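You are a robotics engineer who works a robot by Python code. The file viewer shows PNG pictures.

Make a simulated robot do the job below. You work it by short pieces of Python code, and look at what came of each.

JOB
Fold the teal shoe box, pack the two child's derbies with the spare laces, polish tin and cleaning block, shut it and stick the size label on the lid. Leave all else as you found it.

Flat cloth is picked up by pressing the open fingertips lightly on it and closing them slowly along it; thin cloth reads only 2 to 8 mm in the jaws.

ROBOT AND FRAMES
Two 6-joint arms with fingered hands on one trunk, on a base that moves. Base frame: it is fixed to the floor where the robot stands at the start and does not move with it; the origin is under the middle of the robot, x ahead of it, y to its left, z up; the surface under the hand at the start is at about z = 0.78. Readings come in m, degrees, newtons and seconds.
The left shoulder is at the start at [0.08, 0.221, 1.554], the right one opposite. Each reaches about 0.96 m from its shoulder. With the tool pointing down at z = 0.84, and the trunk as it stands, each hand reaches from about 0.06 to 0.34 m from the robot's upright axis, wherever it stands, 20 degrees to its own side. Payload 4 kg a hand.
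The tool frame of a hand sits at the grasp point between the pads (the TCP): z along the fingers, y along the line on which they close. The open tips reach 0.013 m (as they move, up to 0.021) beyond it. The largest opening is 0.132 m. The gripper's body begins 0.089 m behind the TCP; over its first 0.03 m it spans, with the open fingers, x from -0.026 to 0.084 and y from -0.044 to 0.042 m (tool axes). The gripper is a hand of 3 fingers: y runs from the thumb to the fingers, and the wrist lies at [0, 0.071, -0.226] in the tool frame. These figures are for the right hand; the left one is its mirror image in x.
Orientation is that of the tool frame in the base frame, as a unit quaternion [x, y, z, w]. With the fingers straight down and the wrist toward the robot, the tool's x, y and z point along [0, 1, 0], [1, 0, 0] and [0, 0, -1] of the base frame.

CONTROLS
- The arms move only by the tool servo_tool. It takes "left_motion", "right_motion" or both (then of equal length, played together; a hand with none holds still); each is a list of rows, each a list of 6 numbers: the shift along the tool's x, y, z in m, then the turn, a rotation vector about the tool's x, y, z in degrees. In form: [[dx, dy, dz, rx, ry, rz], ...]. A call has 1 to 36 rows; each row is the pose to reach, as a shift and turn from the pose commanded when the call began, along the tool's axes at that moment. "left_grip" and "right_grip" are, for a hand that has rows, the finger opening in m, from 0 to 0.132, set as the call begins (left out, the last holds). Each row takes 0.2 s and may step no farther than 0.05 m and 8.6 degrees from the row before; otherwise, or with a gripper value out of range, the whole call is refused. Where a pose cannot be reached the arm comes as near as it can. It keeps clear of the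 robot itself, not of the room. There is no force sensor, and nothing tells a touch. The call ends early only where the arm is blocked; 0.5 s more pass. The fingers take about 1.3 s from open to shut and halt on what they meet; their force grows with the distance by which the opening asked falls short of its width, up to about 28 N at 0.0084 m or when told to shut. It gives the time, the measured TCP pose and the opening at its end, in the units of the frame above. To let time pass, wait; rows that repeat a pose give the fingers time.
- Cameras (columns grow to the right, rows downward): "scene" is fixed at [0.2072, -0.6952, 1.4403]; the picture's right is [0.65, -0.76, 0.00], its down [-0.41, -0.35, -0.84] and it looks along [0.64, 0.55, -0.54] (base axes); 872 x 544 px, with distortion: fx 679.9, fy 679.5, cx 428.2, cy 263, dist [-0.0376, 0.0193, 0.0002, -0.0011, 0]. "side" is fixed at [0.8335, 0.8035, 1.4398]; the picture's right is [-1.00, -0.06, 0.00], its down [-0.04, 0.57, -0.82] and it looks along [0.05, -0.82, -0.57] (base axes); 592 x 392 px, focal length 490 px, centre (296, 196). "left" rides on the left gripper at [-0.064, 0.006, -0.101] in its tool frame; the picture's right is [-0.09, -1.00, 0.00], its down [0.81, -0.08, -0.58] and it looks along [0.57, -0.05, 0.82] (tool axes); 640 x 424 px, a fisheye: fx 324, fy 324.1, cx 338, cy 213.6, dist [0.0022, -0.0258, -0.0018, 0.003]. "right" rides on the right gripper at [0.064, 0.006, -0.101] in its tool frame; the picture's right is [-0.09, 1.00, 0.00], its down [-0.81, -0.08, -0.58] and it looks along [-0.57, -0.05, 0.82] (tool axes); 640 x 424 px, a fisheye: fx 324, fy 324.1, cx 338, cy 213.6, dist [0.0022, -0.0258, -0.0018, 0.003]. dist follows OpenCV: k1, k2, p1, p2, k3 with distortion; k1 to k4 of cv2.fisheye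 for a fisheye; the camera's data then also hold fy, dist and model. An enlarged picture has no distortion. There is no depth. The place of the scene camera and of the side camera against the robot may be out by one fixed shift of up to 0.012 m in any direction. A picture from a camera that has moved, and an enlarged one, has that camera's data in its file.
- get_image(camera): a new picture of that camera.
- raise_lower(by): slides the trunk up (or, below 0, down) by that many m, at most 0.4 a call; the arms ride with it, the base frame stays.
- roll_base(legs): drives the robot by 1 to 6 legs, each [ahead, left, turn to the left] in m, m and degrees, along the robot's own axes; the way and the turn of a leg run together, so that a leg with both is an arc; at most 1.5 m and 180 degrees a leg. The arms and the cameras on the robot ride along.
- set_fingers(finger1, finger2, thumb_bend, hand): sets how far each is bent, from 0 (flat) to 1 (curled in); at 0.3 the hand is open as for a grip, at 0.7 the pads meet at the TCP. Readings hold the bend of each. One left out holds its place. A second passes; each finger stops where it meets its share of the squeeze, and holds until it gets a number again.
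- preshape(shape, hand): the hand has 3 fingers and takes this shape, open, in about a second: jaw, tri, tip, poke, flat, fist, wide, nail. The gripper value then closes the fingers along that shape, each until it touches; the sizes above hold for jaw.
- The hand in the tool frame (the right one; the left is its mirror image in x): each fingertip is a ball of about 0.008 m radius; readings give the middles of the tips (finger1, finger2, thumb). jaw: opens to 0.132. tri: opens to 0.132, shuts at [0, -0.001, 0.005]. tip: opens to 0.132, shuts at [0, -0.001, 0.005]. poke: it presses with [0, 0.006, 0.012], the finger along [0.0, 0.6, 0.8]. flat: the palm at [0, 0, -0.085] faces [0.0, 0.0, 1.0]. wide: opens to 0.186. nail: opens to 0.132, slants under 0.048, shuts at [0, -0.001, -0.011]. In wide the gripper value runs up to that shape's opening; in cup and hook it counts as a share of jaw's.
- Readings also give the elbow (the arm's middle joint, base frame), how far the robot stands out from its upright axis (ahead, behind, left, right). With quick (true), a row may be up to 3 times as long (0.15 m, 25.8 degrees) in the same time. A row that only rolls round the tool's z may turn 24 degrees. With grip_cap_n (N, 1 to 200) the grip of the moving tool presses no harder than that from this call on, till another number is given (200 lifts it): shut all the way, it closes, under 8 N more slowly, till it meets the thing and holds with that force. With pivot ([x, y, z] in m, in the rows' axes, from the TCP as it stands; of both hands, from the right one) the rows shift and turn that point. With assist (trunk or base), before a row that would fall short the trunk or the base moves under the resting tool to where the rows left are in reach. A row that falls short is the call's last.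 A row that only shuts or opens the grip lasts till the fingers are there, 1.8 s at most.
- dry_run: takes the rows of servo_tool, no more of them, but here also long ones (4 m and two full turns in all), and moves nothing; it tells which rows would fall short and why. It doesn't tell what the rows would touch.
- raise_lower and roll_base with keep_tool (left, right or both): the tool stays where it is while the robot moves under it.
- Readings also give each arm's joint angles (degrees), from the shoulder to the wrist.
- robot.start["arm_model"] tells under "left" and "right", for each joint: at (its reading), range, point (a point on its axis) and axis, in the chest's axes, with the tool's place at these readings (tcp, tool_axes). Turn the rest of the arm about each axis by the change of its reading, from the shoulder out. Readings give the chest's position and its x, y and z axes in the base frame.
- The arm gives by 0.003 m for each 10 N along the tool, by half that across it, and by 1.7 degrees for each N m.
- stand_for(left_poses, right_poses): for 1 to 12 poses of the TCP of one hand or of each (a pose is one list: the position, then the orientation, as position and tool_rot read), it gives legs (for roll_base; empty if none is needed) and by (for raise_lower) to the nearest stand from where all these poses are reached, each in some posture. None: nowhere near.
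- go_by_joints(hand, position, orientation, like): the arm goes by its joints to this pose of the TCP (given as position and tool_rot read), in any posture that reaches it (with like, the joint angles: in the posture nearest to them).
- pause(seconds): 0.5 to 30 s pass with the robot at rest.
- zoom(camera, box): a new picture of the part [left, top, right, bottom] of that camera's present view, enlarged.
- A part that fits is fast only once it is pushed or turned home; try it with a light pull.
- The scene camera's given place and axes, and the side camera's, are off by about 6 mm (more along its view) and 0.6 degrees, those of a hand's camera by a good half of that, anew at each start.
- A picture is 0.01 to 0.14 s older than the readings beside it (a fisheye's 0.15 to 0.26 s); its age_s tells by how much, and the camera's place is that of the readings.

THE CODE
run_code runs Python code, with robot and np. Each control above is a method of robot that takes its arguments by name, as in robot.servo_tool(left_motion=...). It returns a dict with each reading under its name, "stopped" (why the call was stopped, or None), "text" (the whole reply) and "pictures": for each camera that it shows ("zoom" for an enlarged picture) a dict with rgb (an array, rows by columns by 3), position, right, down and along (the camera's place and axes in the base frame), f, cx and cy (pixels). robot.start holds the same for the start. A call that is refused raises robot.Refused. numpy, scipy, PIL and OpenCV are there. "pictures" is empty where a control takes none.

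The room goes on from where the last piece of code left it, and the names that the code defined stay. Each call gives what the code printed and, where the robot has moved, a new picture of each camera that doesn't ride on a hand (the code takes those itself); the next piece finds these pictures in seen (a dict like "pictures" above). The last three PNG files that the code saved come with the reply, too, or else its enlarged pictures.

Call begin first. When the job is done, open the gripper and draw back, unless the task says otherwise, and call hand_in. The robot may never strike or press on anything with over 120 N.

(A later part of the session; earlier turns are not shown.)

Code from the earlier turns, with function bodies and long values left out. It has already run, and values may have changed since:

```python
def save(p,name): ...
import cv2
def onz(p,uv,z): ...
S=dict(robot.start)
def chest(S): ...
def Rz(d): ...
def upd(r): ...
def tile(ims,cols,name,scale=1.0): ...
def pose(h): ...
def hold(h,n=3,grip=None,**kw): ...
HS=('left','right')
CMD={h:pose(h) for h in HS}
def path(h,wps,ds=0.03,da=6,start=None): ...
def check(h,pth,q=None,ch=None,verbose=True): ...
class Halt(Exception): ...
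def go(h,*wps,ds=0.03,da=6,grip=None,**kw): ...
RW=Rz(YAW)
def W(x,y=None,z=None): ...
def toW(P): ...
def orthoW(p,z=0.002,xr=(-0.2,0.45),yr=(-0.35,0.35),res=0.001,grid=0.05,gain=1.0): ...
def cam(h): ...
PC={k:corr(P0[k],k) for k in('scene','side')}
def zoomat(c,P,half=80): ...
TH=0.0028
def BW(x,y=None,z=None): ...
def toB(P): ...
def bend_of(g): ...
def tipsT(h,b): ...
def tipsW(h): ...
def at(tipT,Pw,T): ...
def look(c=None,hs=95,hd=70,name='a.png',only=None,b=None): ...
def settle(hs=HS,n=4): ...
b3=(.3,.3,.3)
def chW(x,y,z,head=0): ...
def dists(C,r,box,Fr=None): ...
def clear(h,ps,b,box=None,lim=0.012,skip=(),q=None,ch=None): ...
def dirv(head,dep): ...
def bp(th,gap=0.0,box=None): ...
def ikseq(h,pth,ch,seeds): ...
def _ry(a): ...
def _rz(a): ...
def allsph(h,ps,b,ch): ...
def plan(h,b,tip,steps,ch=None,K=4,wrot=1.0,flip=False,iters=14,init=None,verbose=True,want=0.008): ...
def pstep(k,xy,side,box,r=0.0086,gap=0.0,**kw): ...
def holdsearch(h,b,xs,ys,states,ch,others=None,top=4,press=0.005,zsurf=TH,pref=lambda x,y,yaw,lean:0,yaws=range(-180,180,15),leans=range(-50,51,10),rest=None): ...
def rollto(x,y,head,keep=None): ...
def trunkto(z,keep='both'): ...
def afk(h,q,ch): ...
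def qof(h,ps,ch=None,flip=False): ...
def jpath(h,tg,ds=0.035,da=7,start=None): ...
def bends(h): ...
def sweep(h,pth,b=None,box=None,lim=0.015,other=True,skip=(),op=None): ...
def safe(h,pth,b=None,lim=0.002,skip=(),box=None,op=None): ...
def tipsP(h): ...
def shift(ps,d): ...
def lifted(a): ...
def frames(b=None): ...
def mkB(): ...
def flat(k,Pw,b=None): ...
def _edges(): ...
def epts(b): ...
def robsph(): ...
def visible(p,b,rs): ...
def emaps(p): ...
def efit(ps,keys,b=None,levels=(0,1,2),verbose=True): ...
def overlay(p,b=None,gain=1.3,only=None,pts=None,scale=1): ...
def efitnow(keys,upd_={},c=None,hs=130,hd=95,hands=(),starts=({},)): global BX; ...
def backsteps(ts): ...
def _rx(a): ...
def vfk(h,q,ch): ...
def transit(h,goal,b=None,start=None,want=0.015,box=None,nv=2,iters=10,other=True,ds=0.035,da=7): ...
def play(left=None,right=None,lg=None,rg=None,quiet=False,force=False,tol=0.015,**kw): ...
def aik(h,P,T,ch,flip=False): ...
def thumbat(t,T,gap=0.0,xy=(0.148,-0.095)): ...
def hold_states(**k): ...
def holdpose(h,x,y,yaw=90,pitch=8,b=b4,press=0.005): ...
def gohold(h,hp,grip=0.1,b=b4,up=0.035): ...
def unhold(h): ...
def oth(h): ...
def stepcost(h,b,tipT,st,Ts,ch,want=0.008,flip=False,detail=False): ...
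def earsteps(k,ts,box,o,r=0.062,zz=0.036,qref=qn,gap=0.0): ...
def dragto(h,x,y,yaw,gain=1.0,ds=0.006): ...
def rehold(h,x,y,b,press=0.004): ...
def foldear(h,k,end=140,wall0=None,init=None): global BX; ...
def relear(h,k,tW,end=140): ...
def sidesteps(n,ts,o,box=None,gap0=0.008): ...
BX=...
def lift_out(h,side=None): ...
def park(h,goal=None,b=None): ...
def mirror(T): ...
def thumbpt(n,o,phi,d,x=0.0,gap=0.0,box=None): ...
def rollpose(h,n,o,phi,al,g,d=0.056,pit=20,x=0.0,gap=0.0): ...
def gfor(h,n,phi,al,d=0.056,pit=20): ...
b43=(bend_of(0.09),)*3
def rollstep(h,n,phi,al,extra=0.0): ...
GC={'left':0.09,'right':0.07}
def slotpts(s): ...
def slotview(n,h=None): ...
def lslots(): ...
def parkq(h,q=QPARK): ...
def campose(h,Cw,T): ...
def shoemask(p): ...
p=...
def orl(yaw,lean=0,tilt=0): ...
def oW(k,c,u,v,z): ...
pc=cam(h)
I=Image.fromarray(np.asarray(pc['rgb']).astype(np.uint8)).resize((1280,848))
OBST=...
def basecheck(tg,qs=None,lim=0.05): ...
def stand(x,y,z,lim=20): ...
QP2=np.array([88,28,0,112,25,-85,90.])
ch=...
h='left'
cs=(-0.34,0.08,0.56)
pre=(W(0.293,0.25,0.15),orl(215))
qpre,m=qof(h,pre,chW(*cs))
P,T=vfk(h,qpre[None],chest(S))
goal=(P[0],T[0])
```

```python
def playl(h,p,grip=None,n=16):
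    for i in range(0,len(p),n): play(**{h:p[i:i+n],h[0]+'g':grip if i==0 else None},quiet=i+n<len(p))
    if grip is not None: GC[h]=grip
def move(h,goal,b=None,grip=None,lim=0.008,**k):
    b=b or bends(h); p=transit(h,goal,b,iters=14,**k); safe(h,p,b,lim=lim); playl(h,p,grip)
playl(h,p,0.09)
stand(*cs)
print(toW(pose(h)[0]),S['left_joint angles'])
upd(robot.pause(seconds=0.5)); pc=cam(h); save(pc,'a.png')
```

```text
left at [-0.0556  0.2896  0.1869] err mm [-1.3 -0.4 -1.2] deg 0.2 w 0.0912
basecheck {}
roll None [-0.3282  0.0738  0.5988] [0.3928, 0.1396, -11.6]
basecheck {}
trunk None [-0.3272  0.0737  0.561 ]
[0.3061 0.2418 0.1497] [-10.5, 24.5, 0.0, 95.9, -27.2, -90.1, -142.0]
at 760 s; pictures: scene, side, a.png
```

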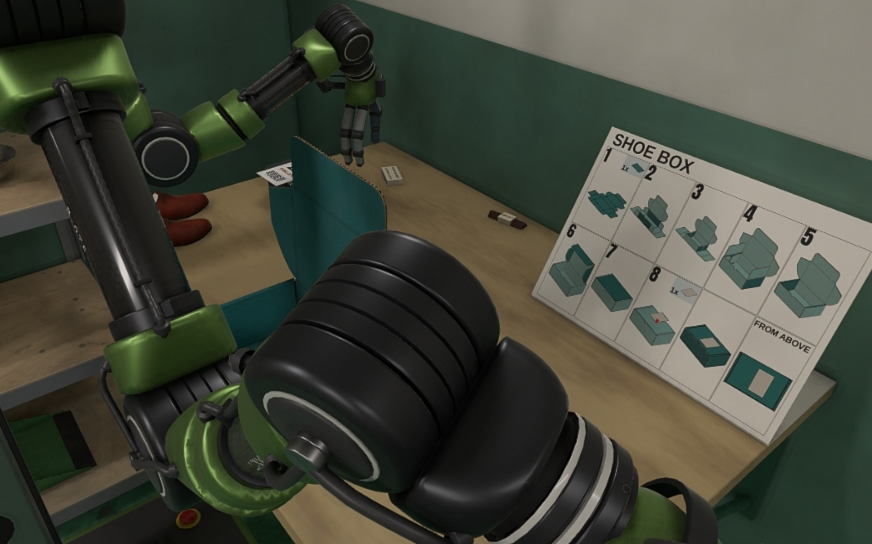

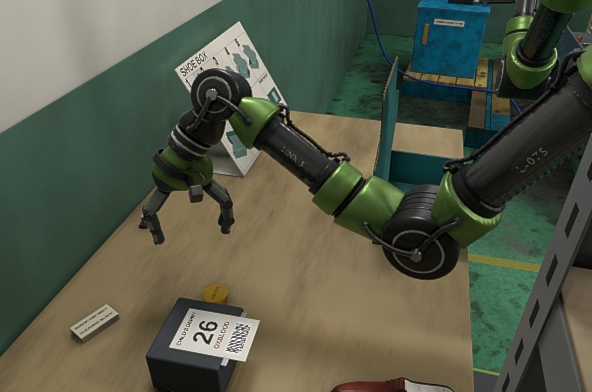

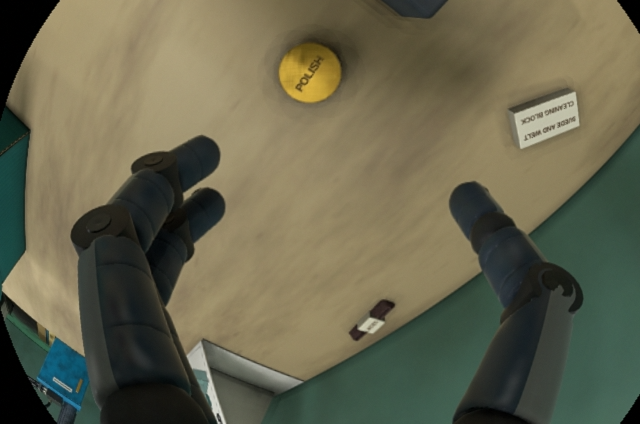

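```python
def colmask(p,hr,smin=0.5,vmin=0.25):
    a=np.asarray(p['rgb']).astype(np.float32); hsv=cv2.cvtColor(a/255,cv2.COLOR_RGB2HSV); return (hsv[...,0]>hr[0])&(hsv[...,0]<hr[1])&(hsv[...,1]>smin)&(hsv[...,2]>vmin)
zt=zoomat('side',W(0.293,0.25,0.01),33)
tile([orthoW(p_,z,(0.255,0.335),(0.21,0.29),0.0002,0.01,1.1) for z in(0.014,0.017) for p_ in(pc,zt)],2,'a.png')
```

```text
at 760 s; pictures: a.png
```

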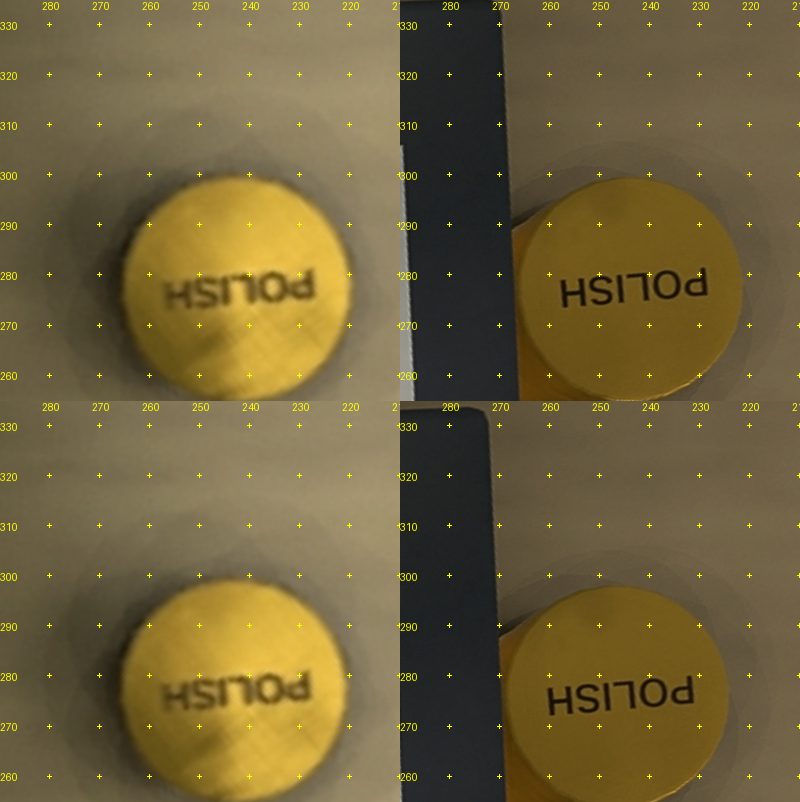

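```python
TINW=np.array([0.2775,0.243]); Tg=orl(215)
up=(W(*TINW,0.045),Tg); gp=(W(*TINW,0.0143),Tg); bt=(bend_of(0.062),)*3
p=path(h,[(W(*TINW,0.13),Tg),up],ds=0.02); sweep(h,p+[gp],bt)
play(left=p,lg=0.062); settle(h,2)
go(h,gp,ds=0.008); print(tipsW(h).round(4))
hold(h,7,0.0,grip_cap_n=10); print('w',S[h+'_width'],tipsW(h).round(4))
go(h,(W(*TINW,0.04),Tg),ds=0.007); print('w',S[h+'_width'])
pc=cam(h); save(pc,'a.png'); save(zoomat('side',W(*TINW,0.03),40),'b.png')
```

```text
sweep left n 8 mg 26 {'tin': (-9, 'th.3', 7), 'table': (1, 'f1.3tip', 7)}
left at [0.3283 0.3583 0.0442] err mm [-2.5 -2.  -0.8] deg 0.3 w 0.0611
settle {'left': [-0.8, 0.7, -0.5]}
left at [0.3319 0.3611 0.0151] err mm [1.2 0.8 0.8] deg 0.4 w 0.0614
[[0.2397 0.2308 0.0104]
 [0.2535 0.2115 0.0106]
 [0.3118 0.2666 0.0113]]
w 0.0394 [[0.2487 0.2377 0.0103]
 [0.2638 0.2176 0.0101]
 [0.301  0.2585 0.0104]]
left at [0.3318 0.3599 0.0404] err mm [ 1.1 -0.5  0.4] deg 0.5 w 0.0394
w 0.0394
at 768 s; pictures: scene, side, a.png, b.png
```

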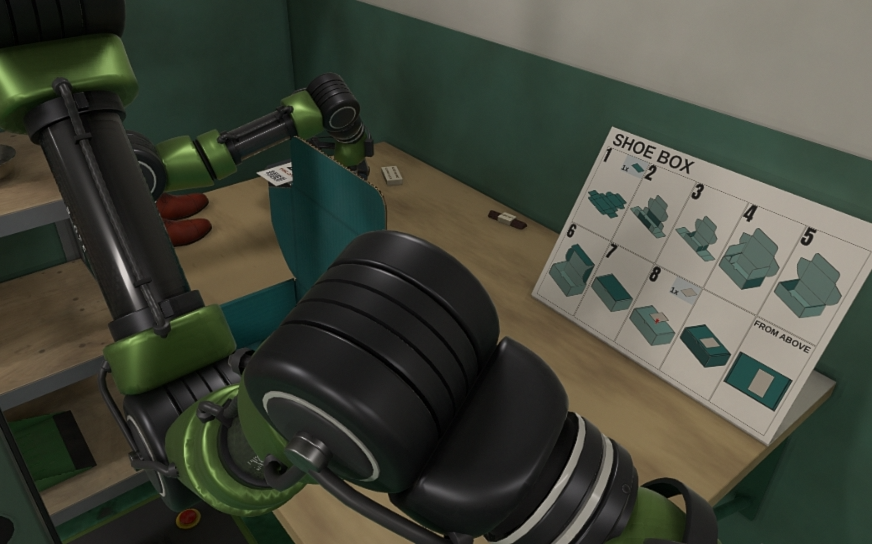

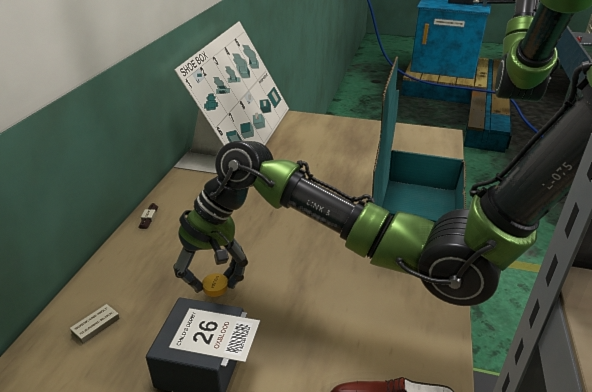

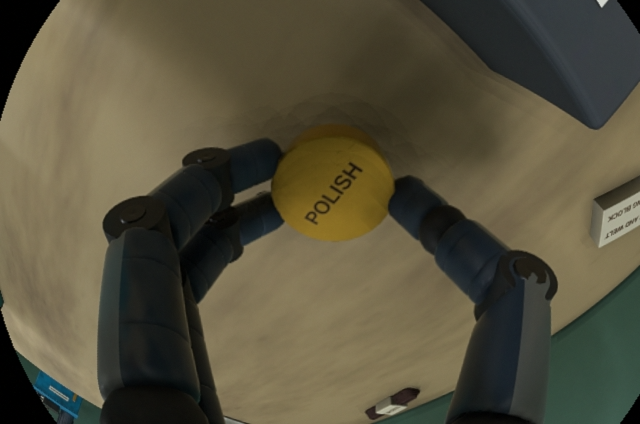

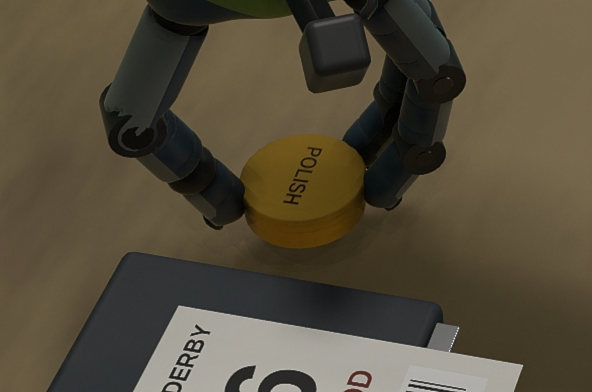

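```python
OBST=[o for o in OBST if o[0]!='tin']
go(h,(W(0.285,0.235,0.16),Tg),ds=0.02)
stand(-0.62,0.06,0.58)
efitnow(['x','y','yaw'])
def orb(yaw,lean=0,tilt=0): return Rz(BX['yaw'])@orl(yaw,lean,tilt)
over=(BW(-0.003,0.085,0.125),orb(180)); dn=(BW(-0.003,0.085,0.0143+TH+0.0005),orb(180))
p=path(h,[(BW(-0.01,0.13,0.16),orb(188)),over],ds=0.025); check(h,p); sweep(h,p+path(h,[dn],start=over,ds=0.02),(bend_of(0.056),)*3,lim=0.02)
```

```text
left at [0.3387 0.3533 0.1606] err mm [0.3 0.8 0.6] deg 0.5 w 0.0385
basecheck {}
trunk None [-0.3283  0.0743  0.5781]
basecheck {}
roll None [-0.6268  0.0623  0.5787] [0.0983, 0.1866, -12.2]
efit {'x': -0.06, 'y': -0.1103, 'yaw': -1.1} score 407
check left n 12 margin 22@0 err 0.0000 maxstep 3 [ -36.   24.    0.   88.  -22.  -79. -147.]
sweep left n 18 mg 22 {'dL': (20, 'th.1', 6), 'lid': (17, 'th.1', 16), 'eFL': (17, 'f1.1', 17), 'sL': (14, 'f1.1', 16), 'iL': (12, 'f1.2', 17), 'base': (2, 'f1.3tip', 17), 'F': (17, 'f2.1', 17), 'B': (17, 'th.1', 16), 'table': (4, 'f1.3tip', 17), 'oL': (20, 'f1.1', 17)}
at 774 s; pictures: scene, side, a.png, b.png
```

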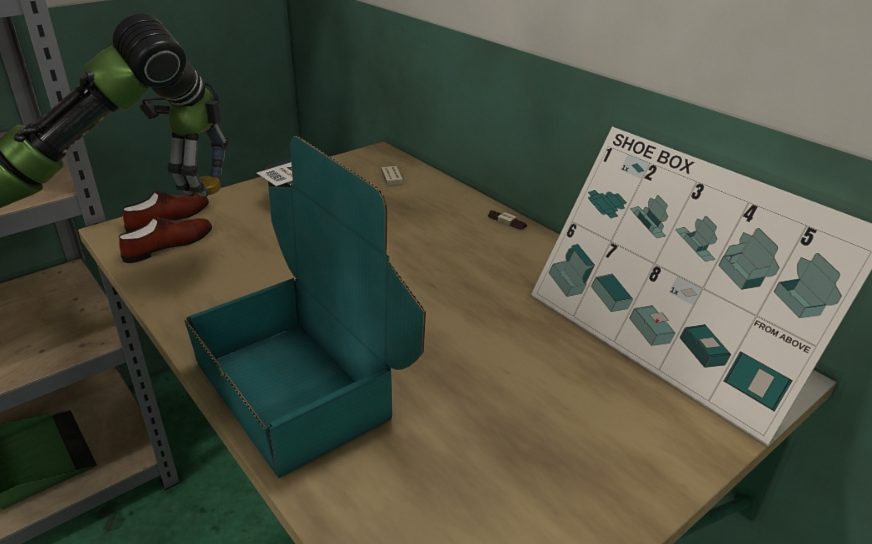

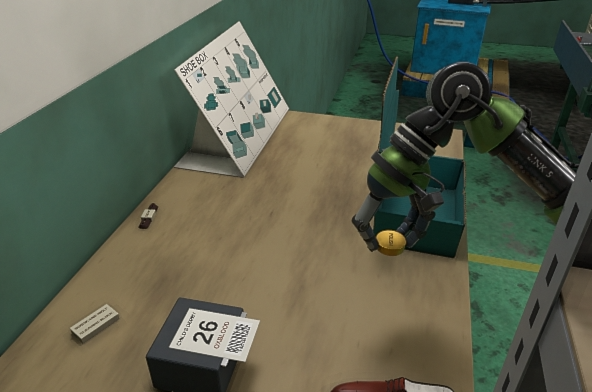

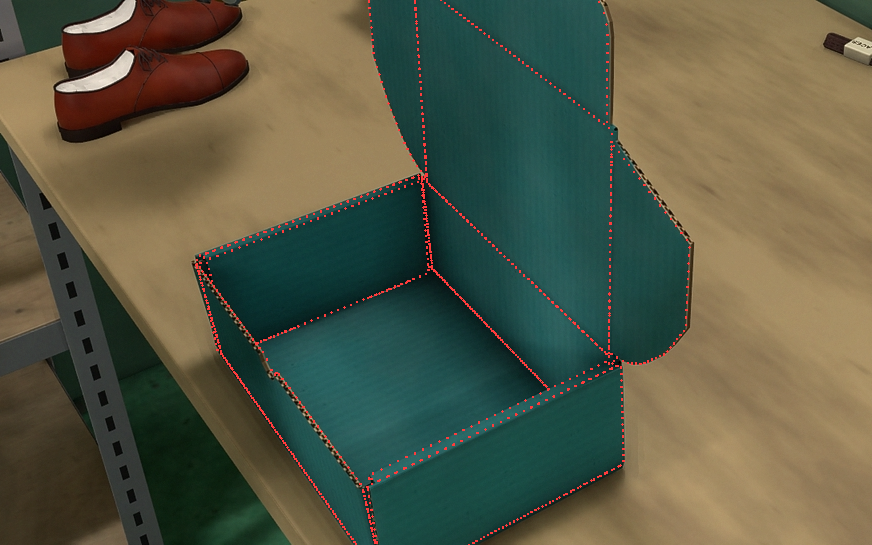

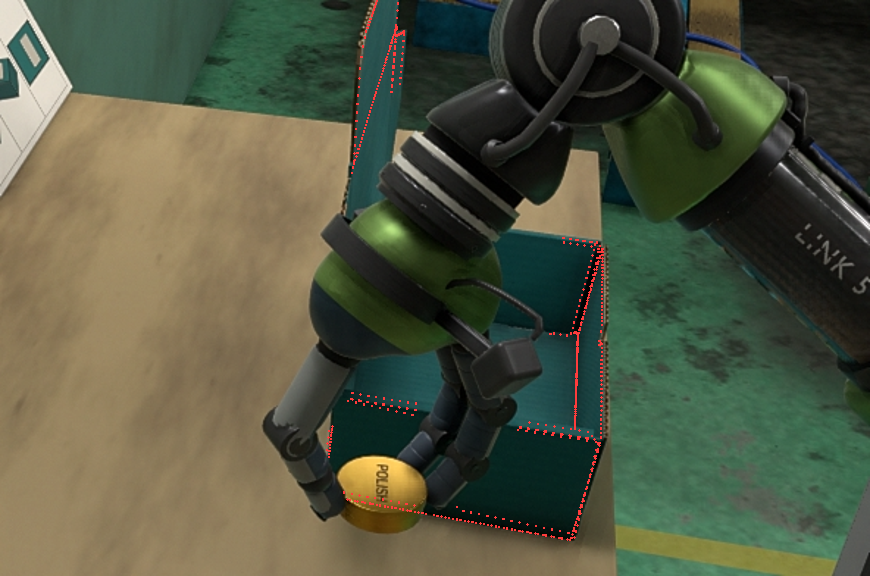

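```python
playl(h,p); go(h,shift(dn,[0,0,0.02]),ds=0.02,quiet=True); settle(h,2)
go(h,dn,ds=0.005); hold(h,4,0.056); GC[h]=0.056; print(S[h+'_width'],toB(tipsP(h)).round(4))
go(h,shift(dn,[0,0,0.03]),ds=0.01,quiet=True); go(h,over,ds=0.025,quiet=True)
pc=cam(h); overlay(pc).save('c.png'); look()
```

```text
left at [-0.0065  0.0839  0.1261] err mm [-3.6 -1.   1.1] deg 0.3 w 0.038
settle {'left': [-0.9, 0.4, 1.5]}
left at [-0.0039  0.0837  0.0171] err mm [-1.  -1.3 -0.5] deg 0.3 w 0.038
0.0556 [[-0.0398  0.0957  0.0119]
 [-0.0395  0.0716  0.0118]
 [ 0.0328  0.0841  0.0126]]
at 786 s; pictures: scene, side, c.png, a.png, b.png
```

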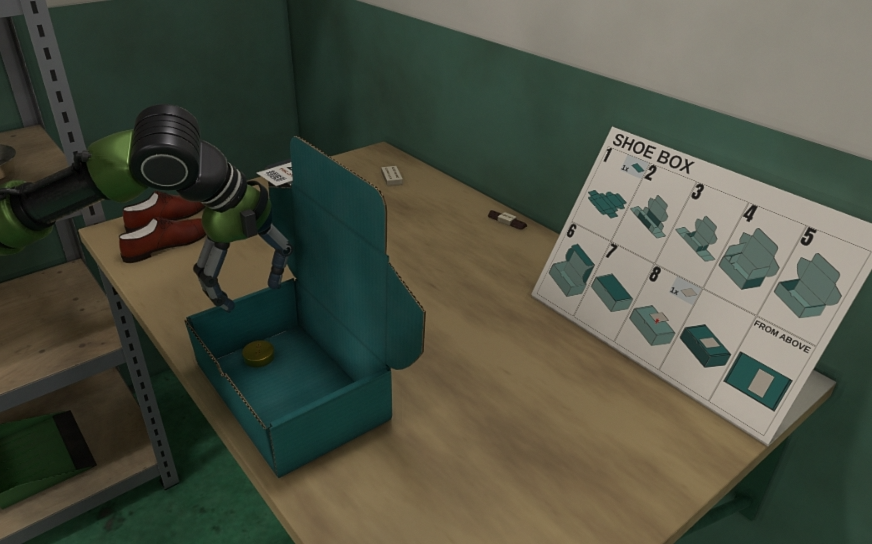

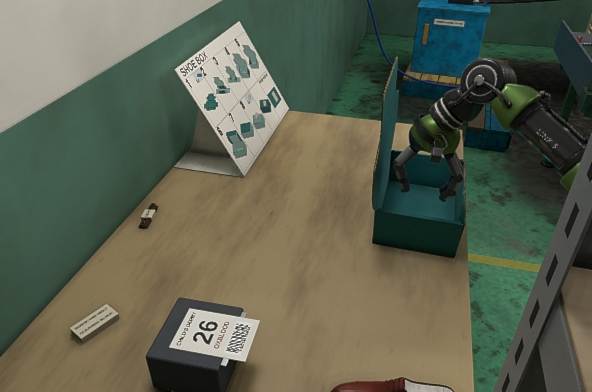

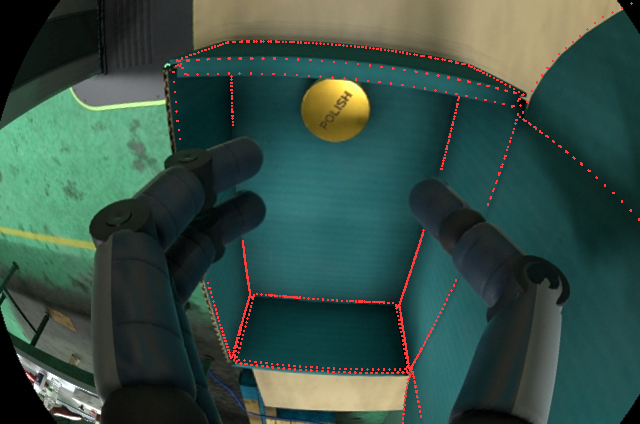

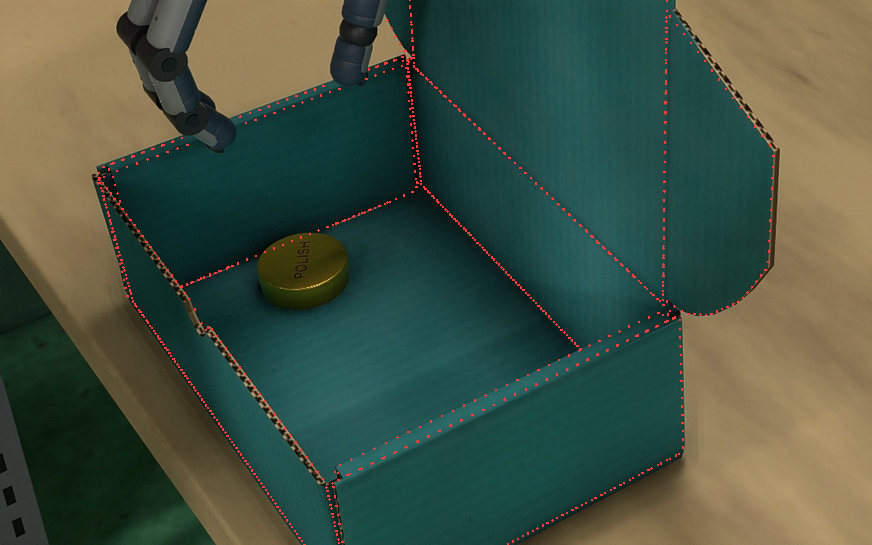

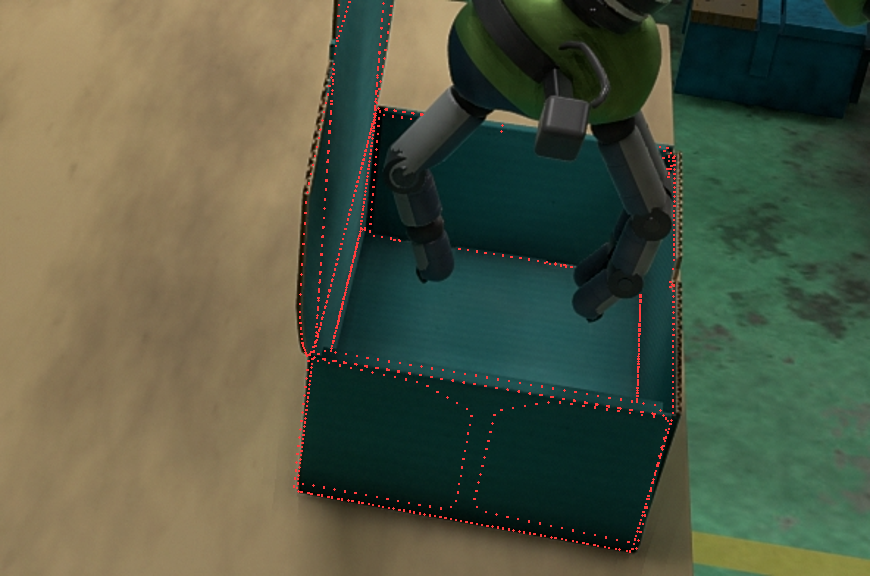

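```python
OBST.append(('tinB',tuple(toW(BW(-0.003,0.084,0))-[0.023,0.023,0]),tuple(toW(BW(-0.003,0.084,0))+[0.023,0.023,0.017])))
BLK=np.array([0.4482,0.3567]); LAC=np.array([0.5146,0.0561])
for cx in(-0.28,-0.24,-0.21):
  for cz in(0.44,0.50,0.55):
    for cy in(0.0,0.12):
        ch=chW(cx,cy,cz,0); print('chest',cx,cy,cz,end=' | block x')
        print(' '.join('%3.0f'%qof('left',(W(*BLK,0.014),orl(156,0,t)),ch)[1] for t in(0,5)),end=' | block len')
        print(' '.join('%3.0f'%qof('left',(W(*BLK,0.014),orl(66,-l)),ch)[1] for l in(0,10,20)),end=' | laces x')
        print(' '.join('%3.0f'%qof('left',(W(*LAC,0.014),orl(190,0,t)),ch)[1] for t in(0,10)),end=' | laces len')
        print(' '.join('%3.0f'%qof('left',(W(*LAC,0.014),orl(100,-l)),ch)[1] for l in(0,10,20,25,30)))
```

```text
chest -0.28 0.0 0.44 | block x 31  33 | block len-19   6   5 | laces x 15  25 | laces len-21  12  31  37  41
chest -0.28 0.12 0.44 | block x 20  21 | block len  3   5   8 | laces x-21   1 | laces len-33 -17  14  22  28
chest -0.28 0.0 0.5 | block x 35  38 | block len-29 -15  10 | laces x-11  19 | laces len-30 -13  19  26  32
chest -0.28 0.12 0.5 | block x 23  25 | block len-17  14  15 | laces x-30 -19 | laces len-42 -26 -13   5  15
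chest -0.28 0.0 0.55 | block x 26  31 | block len-38 -25 -15 | laces x-21  -1 | laces len-39 -23  -1  13  20
chest -0.28 0.12 0.55 | block x 26  29 | block len-27 -12  16 | laces x-40 -29 | laces len-51 -36 -23 -17 -13
chest -0.24 0.0 0.44 | block x 30  32 | block len -3  -3  -1 | laces x 20  23 | laces len 15  34  40  43  46
chest -0.24 0.12 0.44 | block x 19  20 | block len -2  -0   3 | laces x 12  27 | laces len-15  19  33  38  42
chest -0.24 0.0 0.5 | block x 34  36 | block len-11   5   6 | laces x 24  28 | laces len-11  24  37  42  45
chest -0.24 0.12 0.5 | block x 22  23 | block len  6   7  10 | laces x-13  14 | laces len-24   1  23  29  33
chest -0.24 0.0 0.55 | block x 38  41 | block len-20   2  13 | laces x 12  27 | laces len-21   9  27  32  36
chest -0.24 0.12 0.55 | block x 25  27 | block len -1  14  16 | laces x-23 -13 | laces len-33 -18   7  16  22
chest -0.21 0.0 0.44 | block x 30  31 | block len -9  -8  -5 | laces x 19  22 | laces len 29  32  37  40  44
chest -0.21 0.12 0.44 | block x 18  19 | block len -7  -4   1 | laces x 28  36 | laces len 16  33  44  48  51
chest -0.21 0.0 0.5 | block x 33  36 | block len -1  -0   2 | laces x 22  26 | laces len 20  36  45  48  52
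chest -0.21 0.12 0.5 | block x 21  23 | block len  1   3   7 | laces x 16  28 | laces len-11  23  35  39  43
chest -0.21 0.0 0.55 | block x 37  40 | block len  4   7   8 | laces x 26  31 | laces len  3  27  38  42  46
chest -0.21 0.12 0.55 | block x 24  26 | block len  8   9  12 | laces x-11  16 | laces len-20   8  25  30  33
at 786 s; pictures: none, as the robot has not moved
```

```python
ps_=PC['side']
for nm,uv in (('pallet near',(469,146)),('pallet near2',(507,149)),('pallet far',(510,85)),('bench leg',(548,167)),('table RF corner',(463,129))):
    print(nm,toW(onz(ps_,np.array(uv,float),0.78 if 'table' in nm else 0.0)).round(2))
cs=(-0.27,0.02,0.50)
tth=tipsT(h,b3)[2]; Tl=orl(190)
dr=at(tth,W(LAC[0]+0.026*np.cos(np.radians(10)),LAC[1]+0.026*np.sin(np.radians(10)),0.0098),Tl)
ch=chW(*cs)
for ps in (dr,(dr[0]+[0,0,0.08],Tl),(dr[0]+RW@[-0.06,-0.01,0],Tl)):
    q,m=qof(h,ps,ch); print(toW(ps[0]).round(3),q.round(),round(m),clear(h,ps,b3,None,0.06,q=q,ch=ch))
trav=(W(0.44,0.24,0.16),orl(200)); qt,m=qof(h,trav,ch); print(qt.round(),m)
P,T=vfk(h,qt[None],chest(S)); print(toW(P[0])); basecheck((cs[0],cs[1],0.58),{'left':qt})
```

```text
pallet near [-0.37 -2.02 -0.78]
pallet near2 [-0.59 -2.04 -0.78]
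pallet far [-0.71 -3.13 -0.78]
bench leg [-0.8  -1.88 -0.78]
table RF corner [-0.17 -0.58  0.  ]
[0.466 0.048 0.014] [ -19.   43.   -0.   51.  -21.  -60. -146.] 26 {'table': (1, 'f1.3tip'), 'wall': (6, 'th.3tip'), 'dL': (24, 'arm')}
[0.466 0.048 0.094] [ -19.   44.   -0.   62.  -19.  -71. -151.] 21 {'wall': (6, 'th.3tip'), 'dL': (28, 'arm')}
[0.406 0.038 0.014] [ -22.   32.   -0.   70.  -22.  -68. -146.] 26 {'table': (1, 'f1.3tip'), 'dL': (11, 'arm')}
[  -2.   38.   -0.   85.  -14.  -85. -161.] 10.754645186345698
[0.0845 0.2755 0.2369]
basecheck {}
at 786 s; pictures: none, as the robot has not moved
```

```python
cs=(-0.26,0.085,0.49); ch=chW(*cs)
for ps in (dr,(dr[0]+[0,0,0.08],Tl),(dr[0]+RW@[-0.06,-0.01,0],Tl),(dr[0]+RW@[-0.03,0,0.12],Tl)):
    q,m=qof(h,ps,ch); print(toW(ps[0]).round(3),q.round(),round(m),clear(h,ps,b3,None,0.06,q=q,ch=ch))
trav=(W(0.42,0.22,0.12),orl(205)); qt,m=qof(h,trav,ch); print(qt.round(),m)
P,T=vfk(h,qt[None],chest(S)); goal=(P[0],T[0])
p=path(h,[(BW(-0.02,0.14,0.18),orb(185))]); p+=transit(h,goal,start=p[-1]); safe(h,p,lim=0.008); playl(h,p)
stand(*cs)
hold(h,3,0.132); GC[h]=0.132
v=(dr[0]+RW@[-0.015,-0.01,0.09],Tl); p=path(h,[v]); safe(h,p,b3,lim=0.012); playl(h,p); upd(robot.pause(seconds=0.5))
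pc=cam(h); save(pc,'b.png'); orthoW(pc,0.012,(0.45,0.58),(-0.01,0.12),0.0002,0.01,1.3).save('a.png')
```

```text
[0.466 0.048 0.014] [ -25.   46.   -0.   46.  -25.  -61. -139.] 24 {'table': (1, 'f1.3tip'), 'wall': (6, 'th.3tip'), 'dL': (59, 'arm')}
[0.466 0.048 0.094] [ -25.   47.   -0.   58.  -23.  -72. -145.] 27 {'wall': (6, 'th.3tip')}
[0.406 0.038 0.014] [ -28.   36.   -0.   66.  -25.  -70. -140.] 32 {'table': (1, 'f1.3tip'), 'dL': (44, 'arm')}
[0.436 0.048 0.134] [ -26.   44.   -0.   71.  -22.  -82. -147.] 25 {'wall': (36, 'th.3tip'), 'dL': (50, 'arm')}
[ -12.   34.   -0.   87.  -23.  -88. -149.] 23.074602706424287
sweep left n 10 mg 20 {}
left at [0.1085 0.3026 0.2067] err mm [ 0.6 -0.7 -0.1] deg 0.3 w 0.0558
basecheck {}
roll None [-0.2719  0.0831  0.5772] [0.4524, 0.139, -11.1]
basecheck {}
trunk None [-0.2719  0.0839  0.4919]
sweep left n 7 mg 24 {}
left at [0.5087 0.1565 0.1013] err mm [ 0.3 -1.4 -2.5] deg 0.1 w 0.1319
at 798 s; pictures: scene, side, b.png, a.png
```

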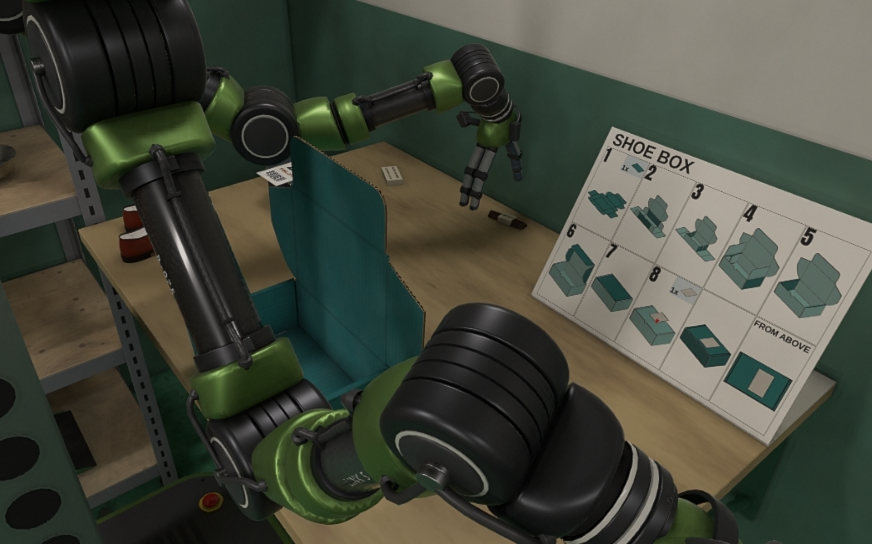

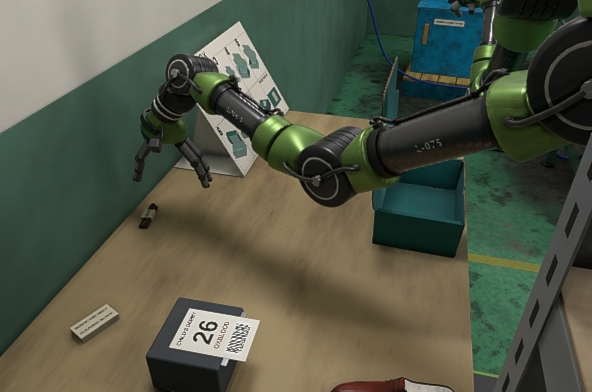

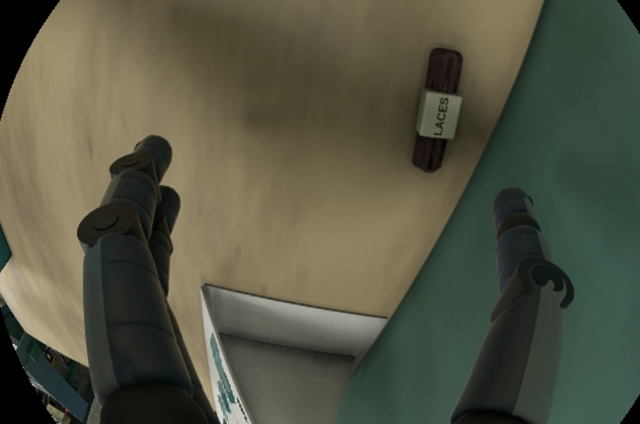

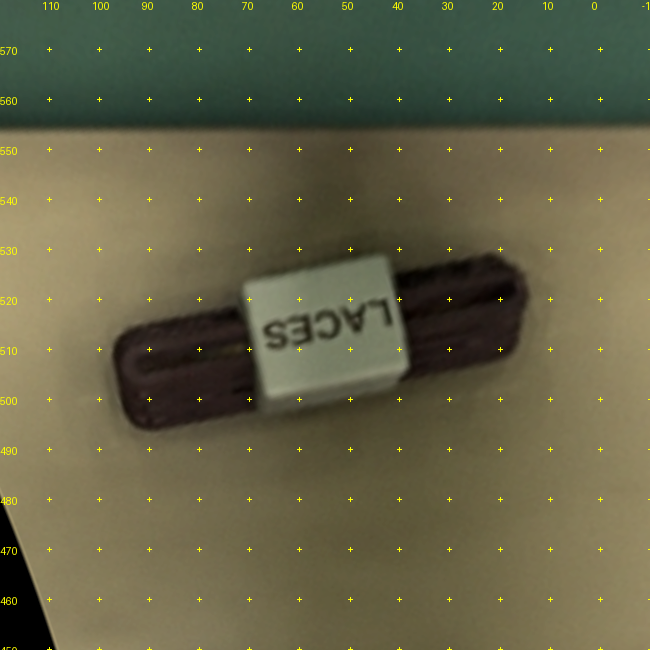

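```python
LAC=np.array([0.5148,0.0552]); e=np.array([np.cos(np.radians(11)),np.sin(np.radians(11))]); Tl=orl(191,0,3)
def thumbat(xy,z): return at(tth,W(*xy,z),Tl)
print(toW(thumbat(LAC,0.01)[0]+tipsT(h,b3)@Tl.T).round(4))
Tl=orl(191,0,-2); print(toW(thumbat(LAC,0.01)[0]+tipsT(h,b3)@Tl.T).round(4))
a=thumbat(LAC+e*0.0245,0.035); go(h,a,ds=0.02); settle(h,2); print(tipsW(h).round(4))
go(h,thumbat(LAC+e*0.0245,0.0100),ds=0.007); print(tipsW(h).round(4))
go(h,thumbat(LAC-e*0.028,0.0100),ds=0.005); print(tipsW(h).round(4))
go(h,thumbat(LAC-e*0.022,0.011),thumbat(LAC-e*0.02,0.05),ds=0.012); upd(robot.pause(seconds=0.5))
pc=cam(h); save(pc,'b.png'); orthoW(pc,0.012,(0.40,0.53),(-0.02,0.11),0.0002,0.01,1.3).save('a.png')
```

```text
[[0.3665 0.0386 0.0012]
 [0.3711 0.015  0.0012]
 [0.5148 0.0552 0.01  ]]
[[0.3663 0.0386 0.0142]
 [0.3709 0.015  0.0142]
 [0.5148 0.0552 0.01  ]]
left at [0.5236 0.1651 0.0406] err mm [ 1.3 -1.1 -1. ] deg 0.4 w 0.1319
settle {'left': [2.1, -1.0, -1.5]}
[[0.389  0.0441 0.0392]
 [0.3951 0.0204 0.0396]
 [0.5394 0.0603 0.035 ]]
left at [0.5212 0.1665 0.0172] err mm [-1.   0.4  0.6] deg 0.5 w 0.1319
[[0.3884 0.0438 0.0144]
 [0.3945 0.0201 0.0148]
 [0.5389 0.06   0.0104]]
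left at [0.4709 0.155  0.0175] err mm [-0.  -0.1  0.9] deg 0.5 w 0.1319
[[0.3379 0.0333 0.0144]
 [0.344  0.0096 0.0149]
 [0.4884 0.0495 0.0109]]
left at [0.4782 0.1561 0.0575] err mm [-0.5 -0.6  0.9] deg 0.5 w 0.1319
at 807 s; pictures: scene, side, b.png, a.png
```

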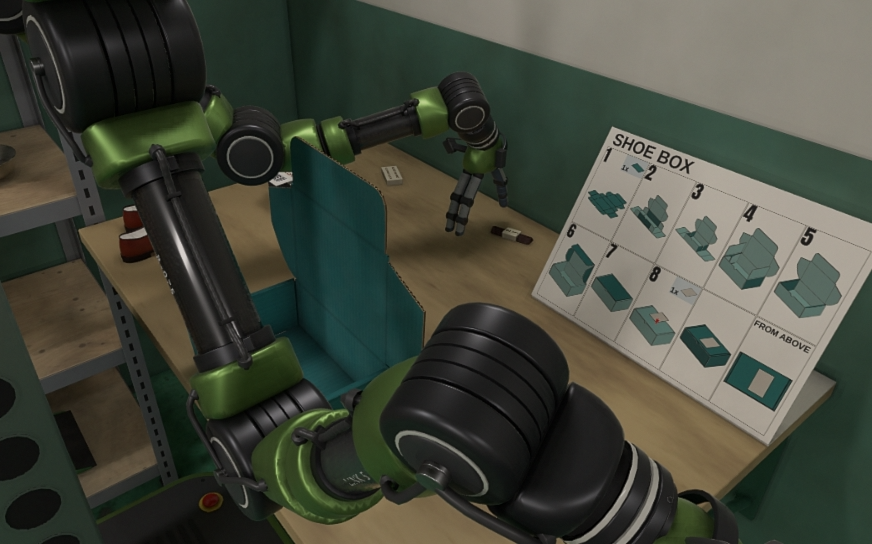

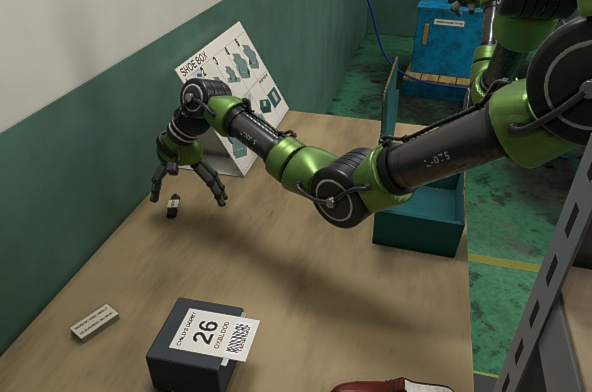

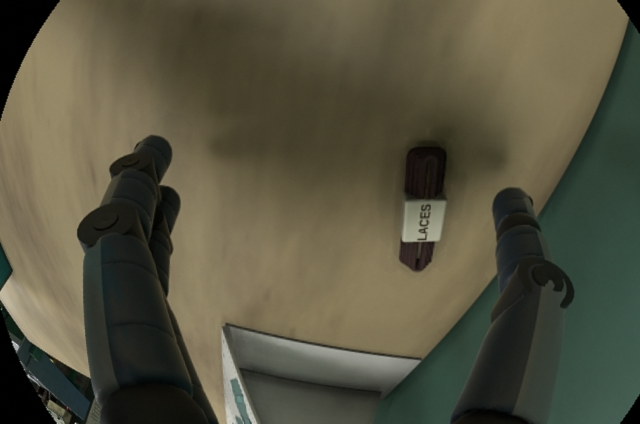

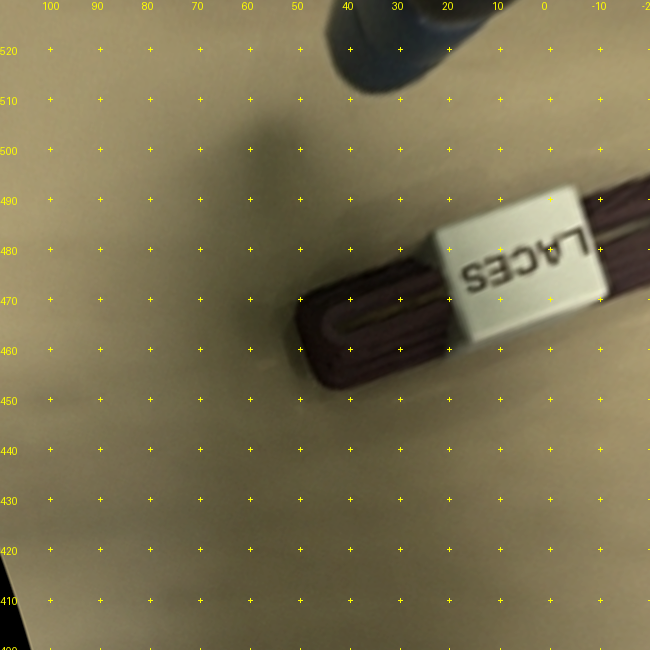

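```python
LAC=np.array([0.4773,0.0062]); Tl=orl(198,0,0); bl=(bend_of(0.042),)*3
up=(W(*LAC,0.045),Tl); gp=(W(*LAC,0.0138),Tl)
hold(h,4,0.042); GC[h]=0.042
p=path(h,[up],ds=0.015); check(h,p+[gp]); sweep(h,p+[gp],bl,lim=0.04)
play(left=p); settle(h,2); upd(robot.pause(seconds=0.5)); pc=cam(h)
I=orthoW(pc,0.012,(0.42,0.53),(-0.05,0.06),0.0002,0.01,1.3); print(tipsW(h).round(4)); I.save('a.png')
```

```text
check left n 6 margin 11@4 err 0.0140 maxstep 19 [ -28.   57.    0.   27.  -32.  -57. -124.]
sweep left n 6 mg -16 {'table': (1, 'f1.3tip', 5), 'wall': (17, 'th.1', 4)}
check left n 5 margin 11@4 err 0.0022 maxstep 19 [ -28.   66.    0.   13.  -35.  -54. -120.]
Traceback (most recent call last):
  File "code140", line 5, in <module>
    play(left=p); settle(h,2); upd(robot.pause(seconds=0.5)); pc=cam(h)
    ~~~~^^^^^^^^
  File "code60", line 8, in play
    check(h,p); raise Halt('out of reach '+h)
                ^^^^^^^^^^^^^^^^^^^^^^^^^^^^^
Halt: out of reach left
at 809 s; pictures: scene, side
```

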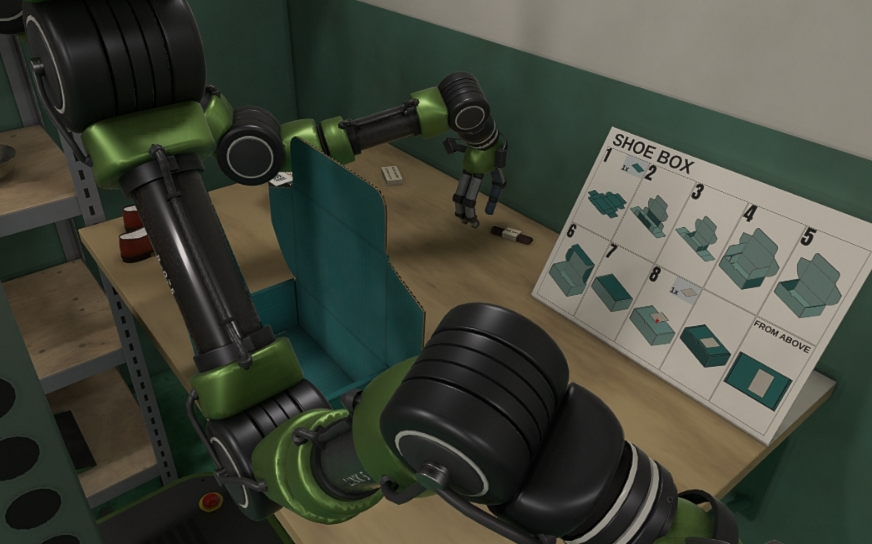

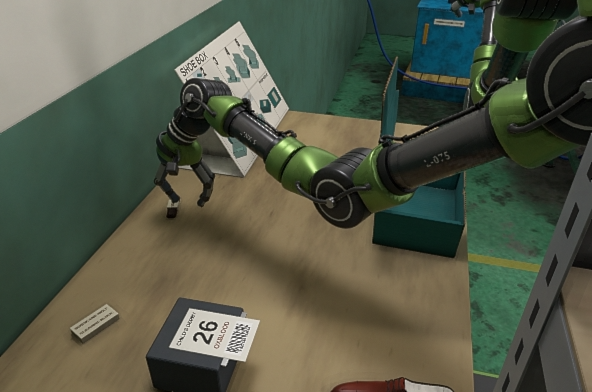

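```python
for cs in [(-0.24,0.085,0.46),(-0.25,0.085,0.45),(-0.235,0.085,0.48),(-0.272,0.085,0.44)]:
    ch=chW(*cs); print(cs)
    for ps in (gp,up,CMD[h],(W(*LAC,0.10),Tl)):
        q,m=qof(h,ps,ch); print('  ',q.round(),round(m),clear(h,ps,bl,None,0.05,q=q,ch=ch,skip=('table','wall')))
    q=np.array(S['right_joint angles']); P,T=vfk('right',q[None],ch); print('   right',clear('right',(P[0],T[0]),b43,None,0.08,q=q,ch=ch))
```

```text
(-0.24, 0.085, 0.46)
   [ -29.   51.   -0.   43.  -31.  -67. -128.] 21 {}
   [ -29.   51.   -0.   48.  -30.  -72. -130.] 26 {}
   [ -28.   39.   -0.   73.  -23.  -81. -144.] 28 {'dL': (44, 'arm')}
   [ -29.   52.   -0.   54.  -29.  -79. -134.] 32 {}
   right {'F': (67, 'arm'), 'eFR': (67, 'arm'), 'oR': (63, 'arm'), 'sR': (64, 'arm'), 'iR': (70, 'arm')}
(-0.25, 0.085, 0.45)
   [ -29.   54.   -0.   39.  -31.  -66. -128.] 17 {'dL': (50, 'arm')}
   [ -29.   53.   -0.   45.  -30.  -71. -130.] 23 {'dL': (49, 'arm')}
   [ -28.   41.   -0.   71.  -23.  -81. -144.] 28 {'dL': (41, 'arm')}
   [ -29.   55.   -0.   51.  -29.  -78. -134.] 29 {}
   right {'table': (74, 'arm'), 'F': (64, 'arm'), 'eFR': (64, 'arm'), 'oR': (60, 'arm'), 'sR': (61, 'arm'), 'iR': (67, 'arm')}
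(-0.235, 0.085, 0.48)
   [ -29.   50.   -0.   41.  -31.  -65. -126.] 19 {}
   [ -29.   50.   -0.   47.  -30.  -70. -129.] 25 {}
   [ -28.   37.   -0.   72.  -23.  -79. -143.] 29 {'dL': (46, 'arm')}
   [ -29.   51.   -0.   54.  -29.  -77. -133.] 32 {}
   right {'F': (78, 'arm'), 'eFR': (78, 'arm'), 'oR': (74, 'arm'), 'sR': (74, 'arm'), 'iR': (80, 'arm')}
(-0.272, 0.085, 0.44)
   [ -28.   62.   -0.   25.  -32.  -61. -125.] 3 {}
   [ -28.   60.   -0.   34.  -30.  -67. -129.] 12 {}
   [ -27.   45.   -0.   66.  -23.  -80. -144.] 28 {'dL': (36, 'arm')}
   [ -28.   60.   -0.   42.  -29.  -74. -133.] 20 {}
   right {'table': (66, 'arm'), 'F': (65, 'arm'), 'eFR': (65, 'arm'), 'oR': (62, 'arm'), 'sR': (64, 'arm'), 'iR': (69, 'arm')}
at 809 s; pictures: none, as the robot has not moved
```

```python
go(h,(W(0.43,0.03,0.11),Tl),ds=0.02,quiet=True)
stand(-0.245,0.085,0.46)
p=path(h,[(W(*LAC,0.07),Tl),up],ds=0.015); check(h,p+[gp]); sweep(h,p+[gp],bl,lim=0.04)
play(left=p); settle(h,2); upd(robot.pause(seconds=0.5)); pc=cam(h)
I=orthoW(pc,0.012,(0.42,0.53),(-0.05,0.06),0.0002,0.01,1.3); print(tipsW(h).round(4)); I.save('a.png')
```

```text
basecheck {('left', 'dL'): (39, 'arm', np.float64(0.0)), ('left', 'wall'): (43, 'th.1', np.float64(1.0))}
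roll None [-0.2543  0.081   0.491 ] [0.4649, 0.1344, -11.2]
basecheck {('left', 'dL'): (33, 'arm', np.float64(1.0))}
trunk None [-0.2545  0.0806  0.4638]
check left n 6 margin 32@5 err 0.0001 maxstep 7 [ -29.   55.    0.   34.  -31.  -63. -126.]
sweep left n 6 mg 11 {'wall': (17, 'th.1', 2), 'dL': (39, 'arm', 0), 'table': (1, 'f1.3tip', 5)}
left at [0.5347 0.1256 0.0428] err mm [-0.2 -1.4 -2.2] deg 0.3 w 0.042
settle {'left': [0.5, -1.1, -2.4]}
[[ 0.4459  0.0081  0.0394]
 [ 0.4528 -0.0149  0.04  ]
 [ 0.5062  0.015   0.0401]]
at 817 s; pictures: scene, side, a.png
```

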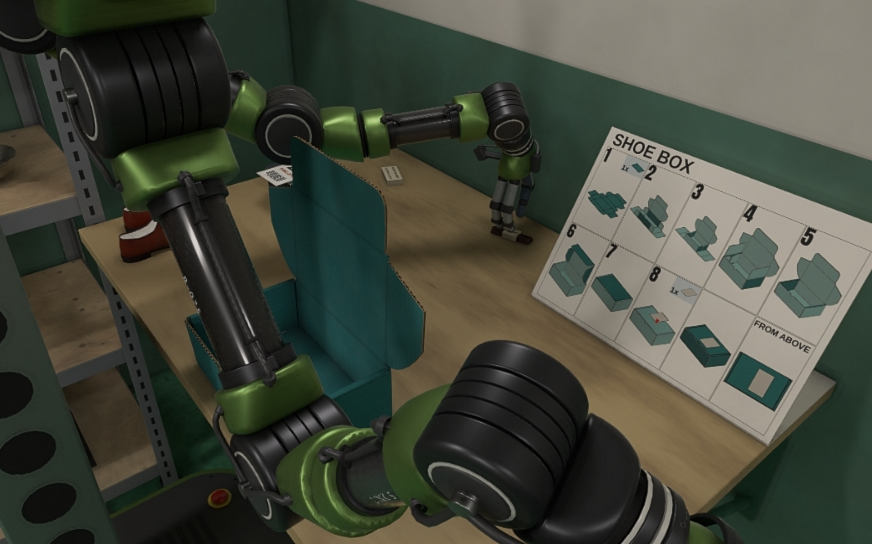

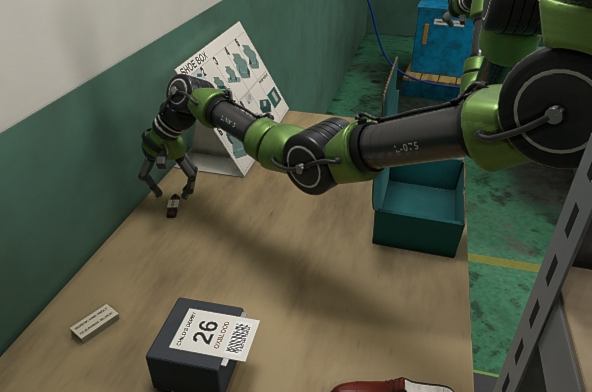

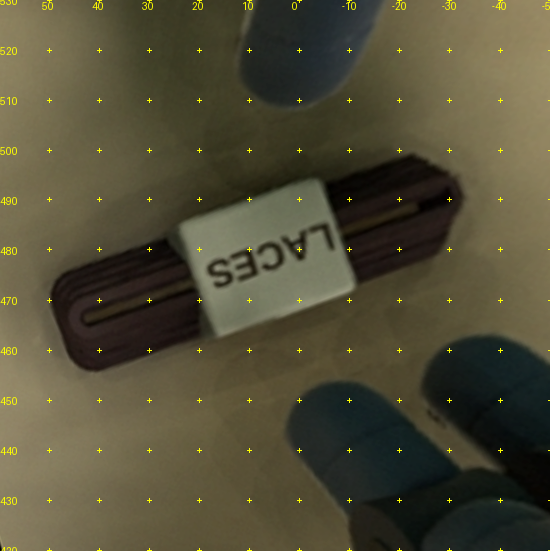

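```python
gp=(W(0.478,0.0064,0.0134),Tl)
go(h,gp,ds=0.007); print(tipsW(h).round(4))
hold(h,8,0.0,grip_cap_n=7); print('w',S[h+'_width'],tipsW(h).round(4))
go(h,(W(0.478,0.0064,0.04),Tl),ds=0.007); print('w',S[h+'_width'])
pc=cam(h); save(pc,'a.png'); save(zoomat('side',W(*LAC,0.03),40),'b.png')
```

```text
left at [0.5345 0.1269 0.0143] err mm [-1.1 -0.3  0.9] deg 0.3 w 0.042
[[ 0.4457  0.0083  0.0095]
 [ 0.4526 -0.0147  0.0101]
 [ 0.5059  0.0151  0.0102]]
w 0.0195 [[ 0.4568  0.0123  0.0093]
 [ 0.4636 -0.0111  0.0092]
 [ 0.4946  0.0116  0.01  ]]
left at [0.5337 0.1274 0.0386] err mm [-1.9  0.2 -1.4] deg 0.3 w 0.0194
w 0.0194
at 823 s; pictures: scene, side, a.png, b.png
```

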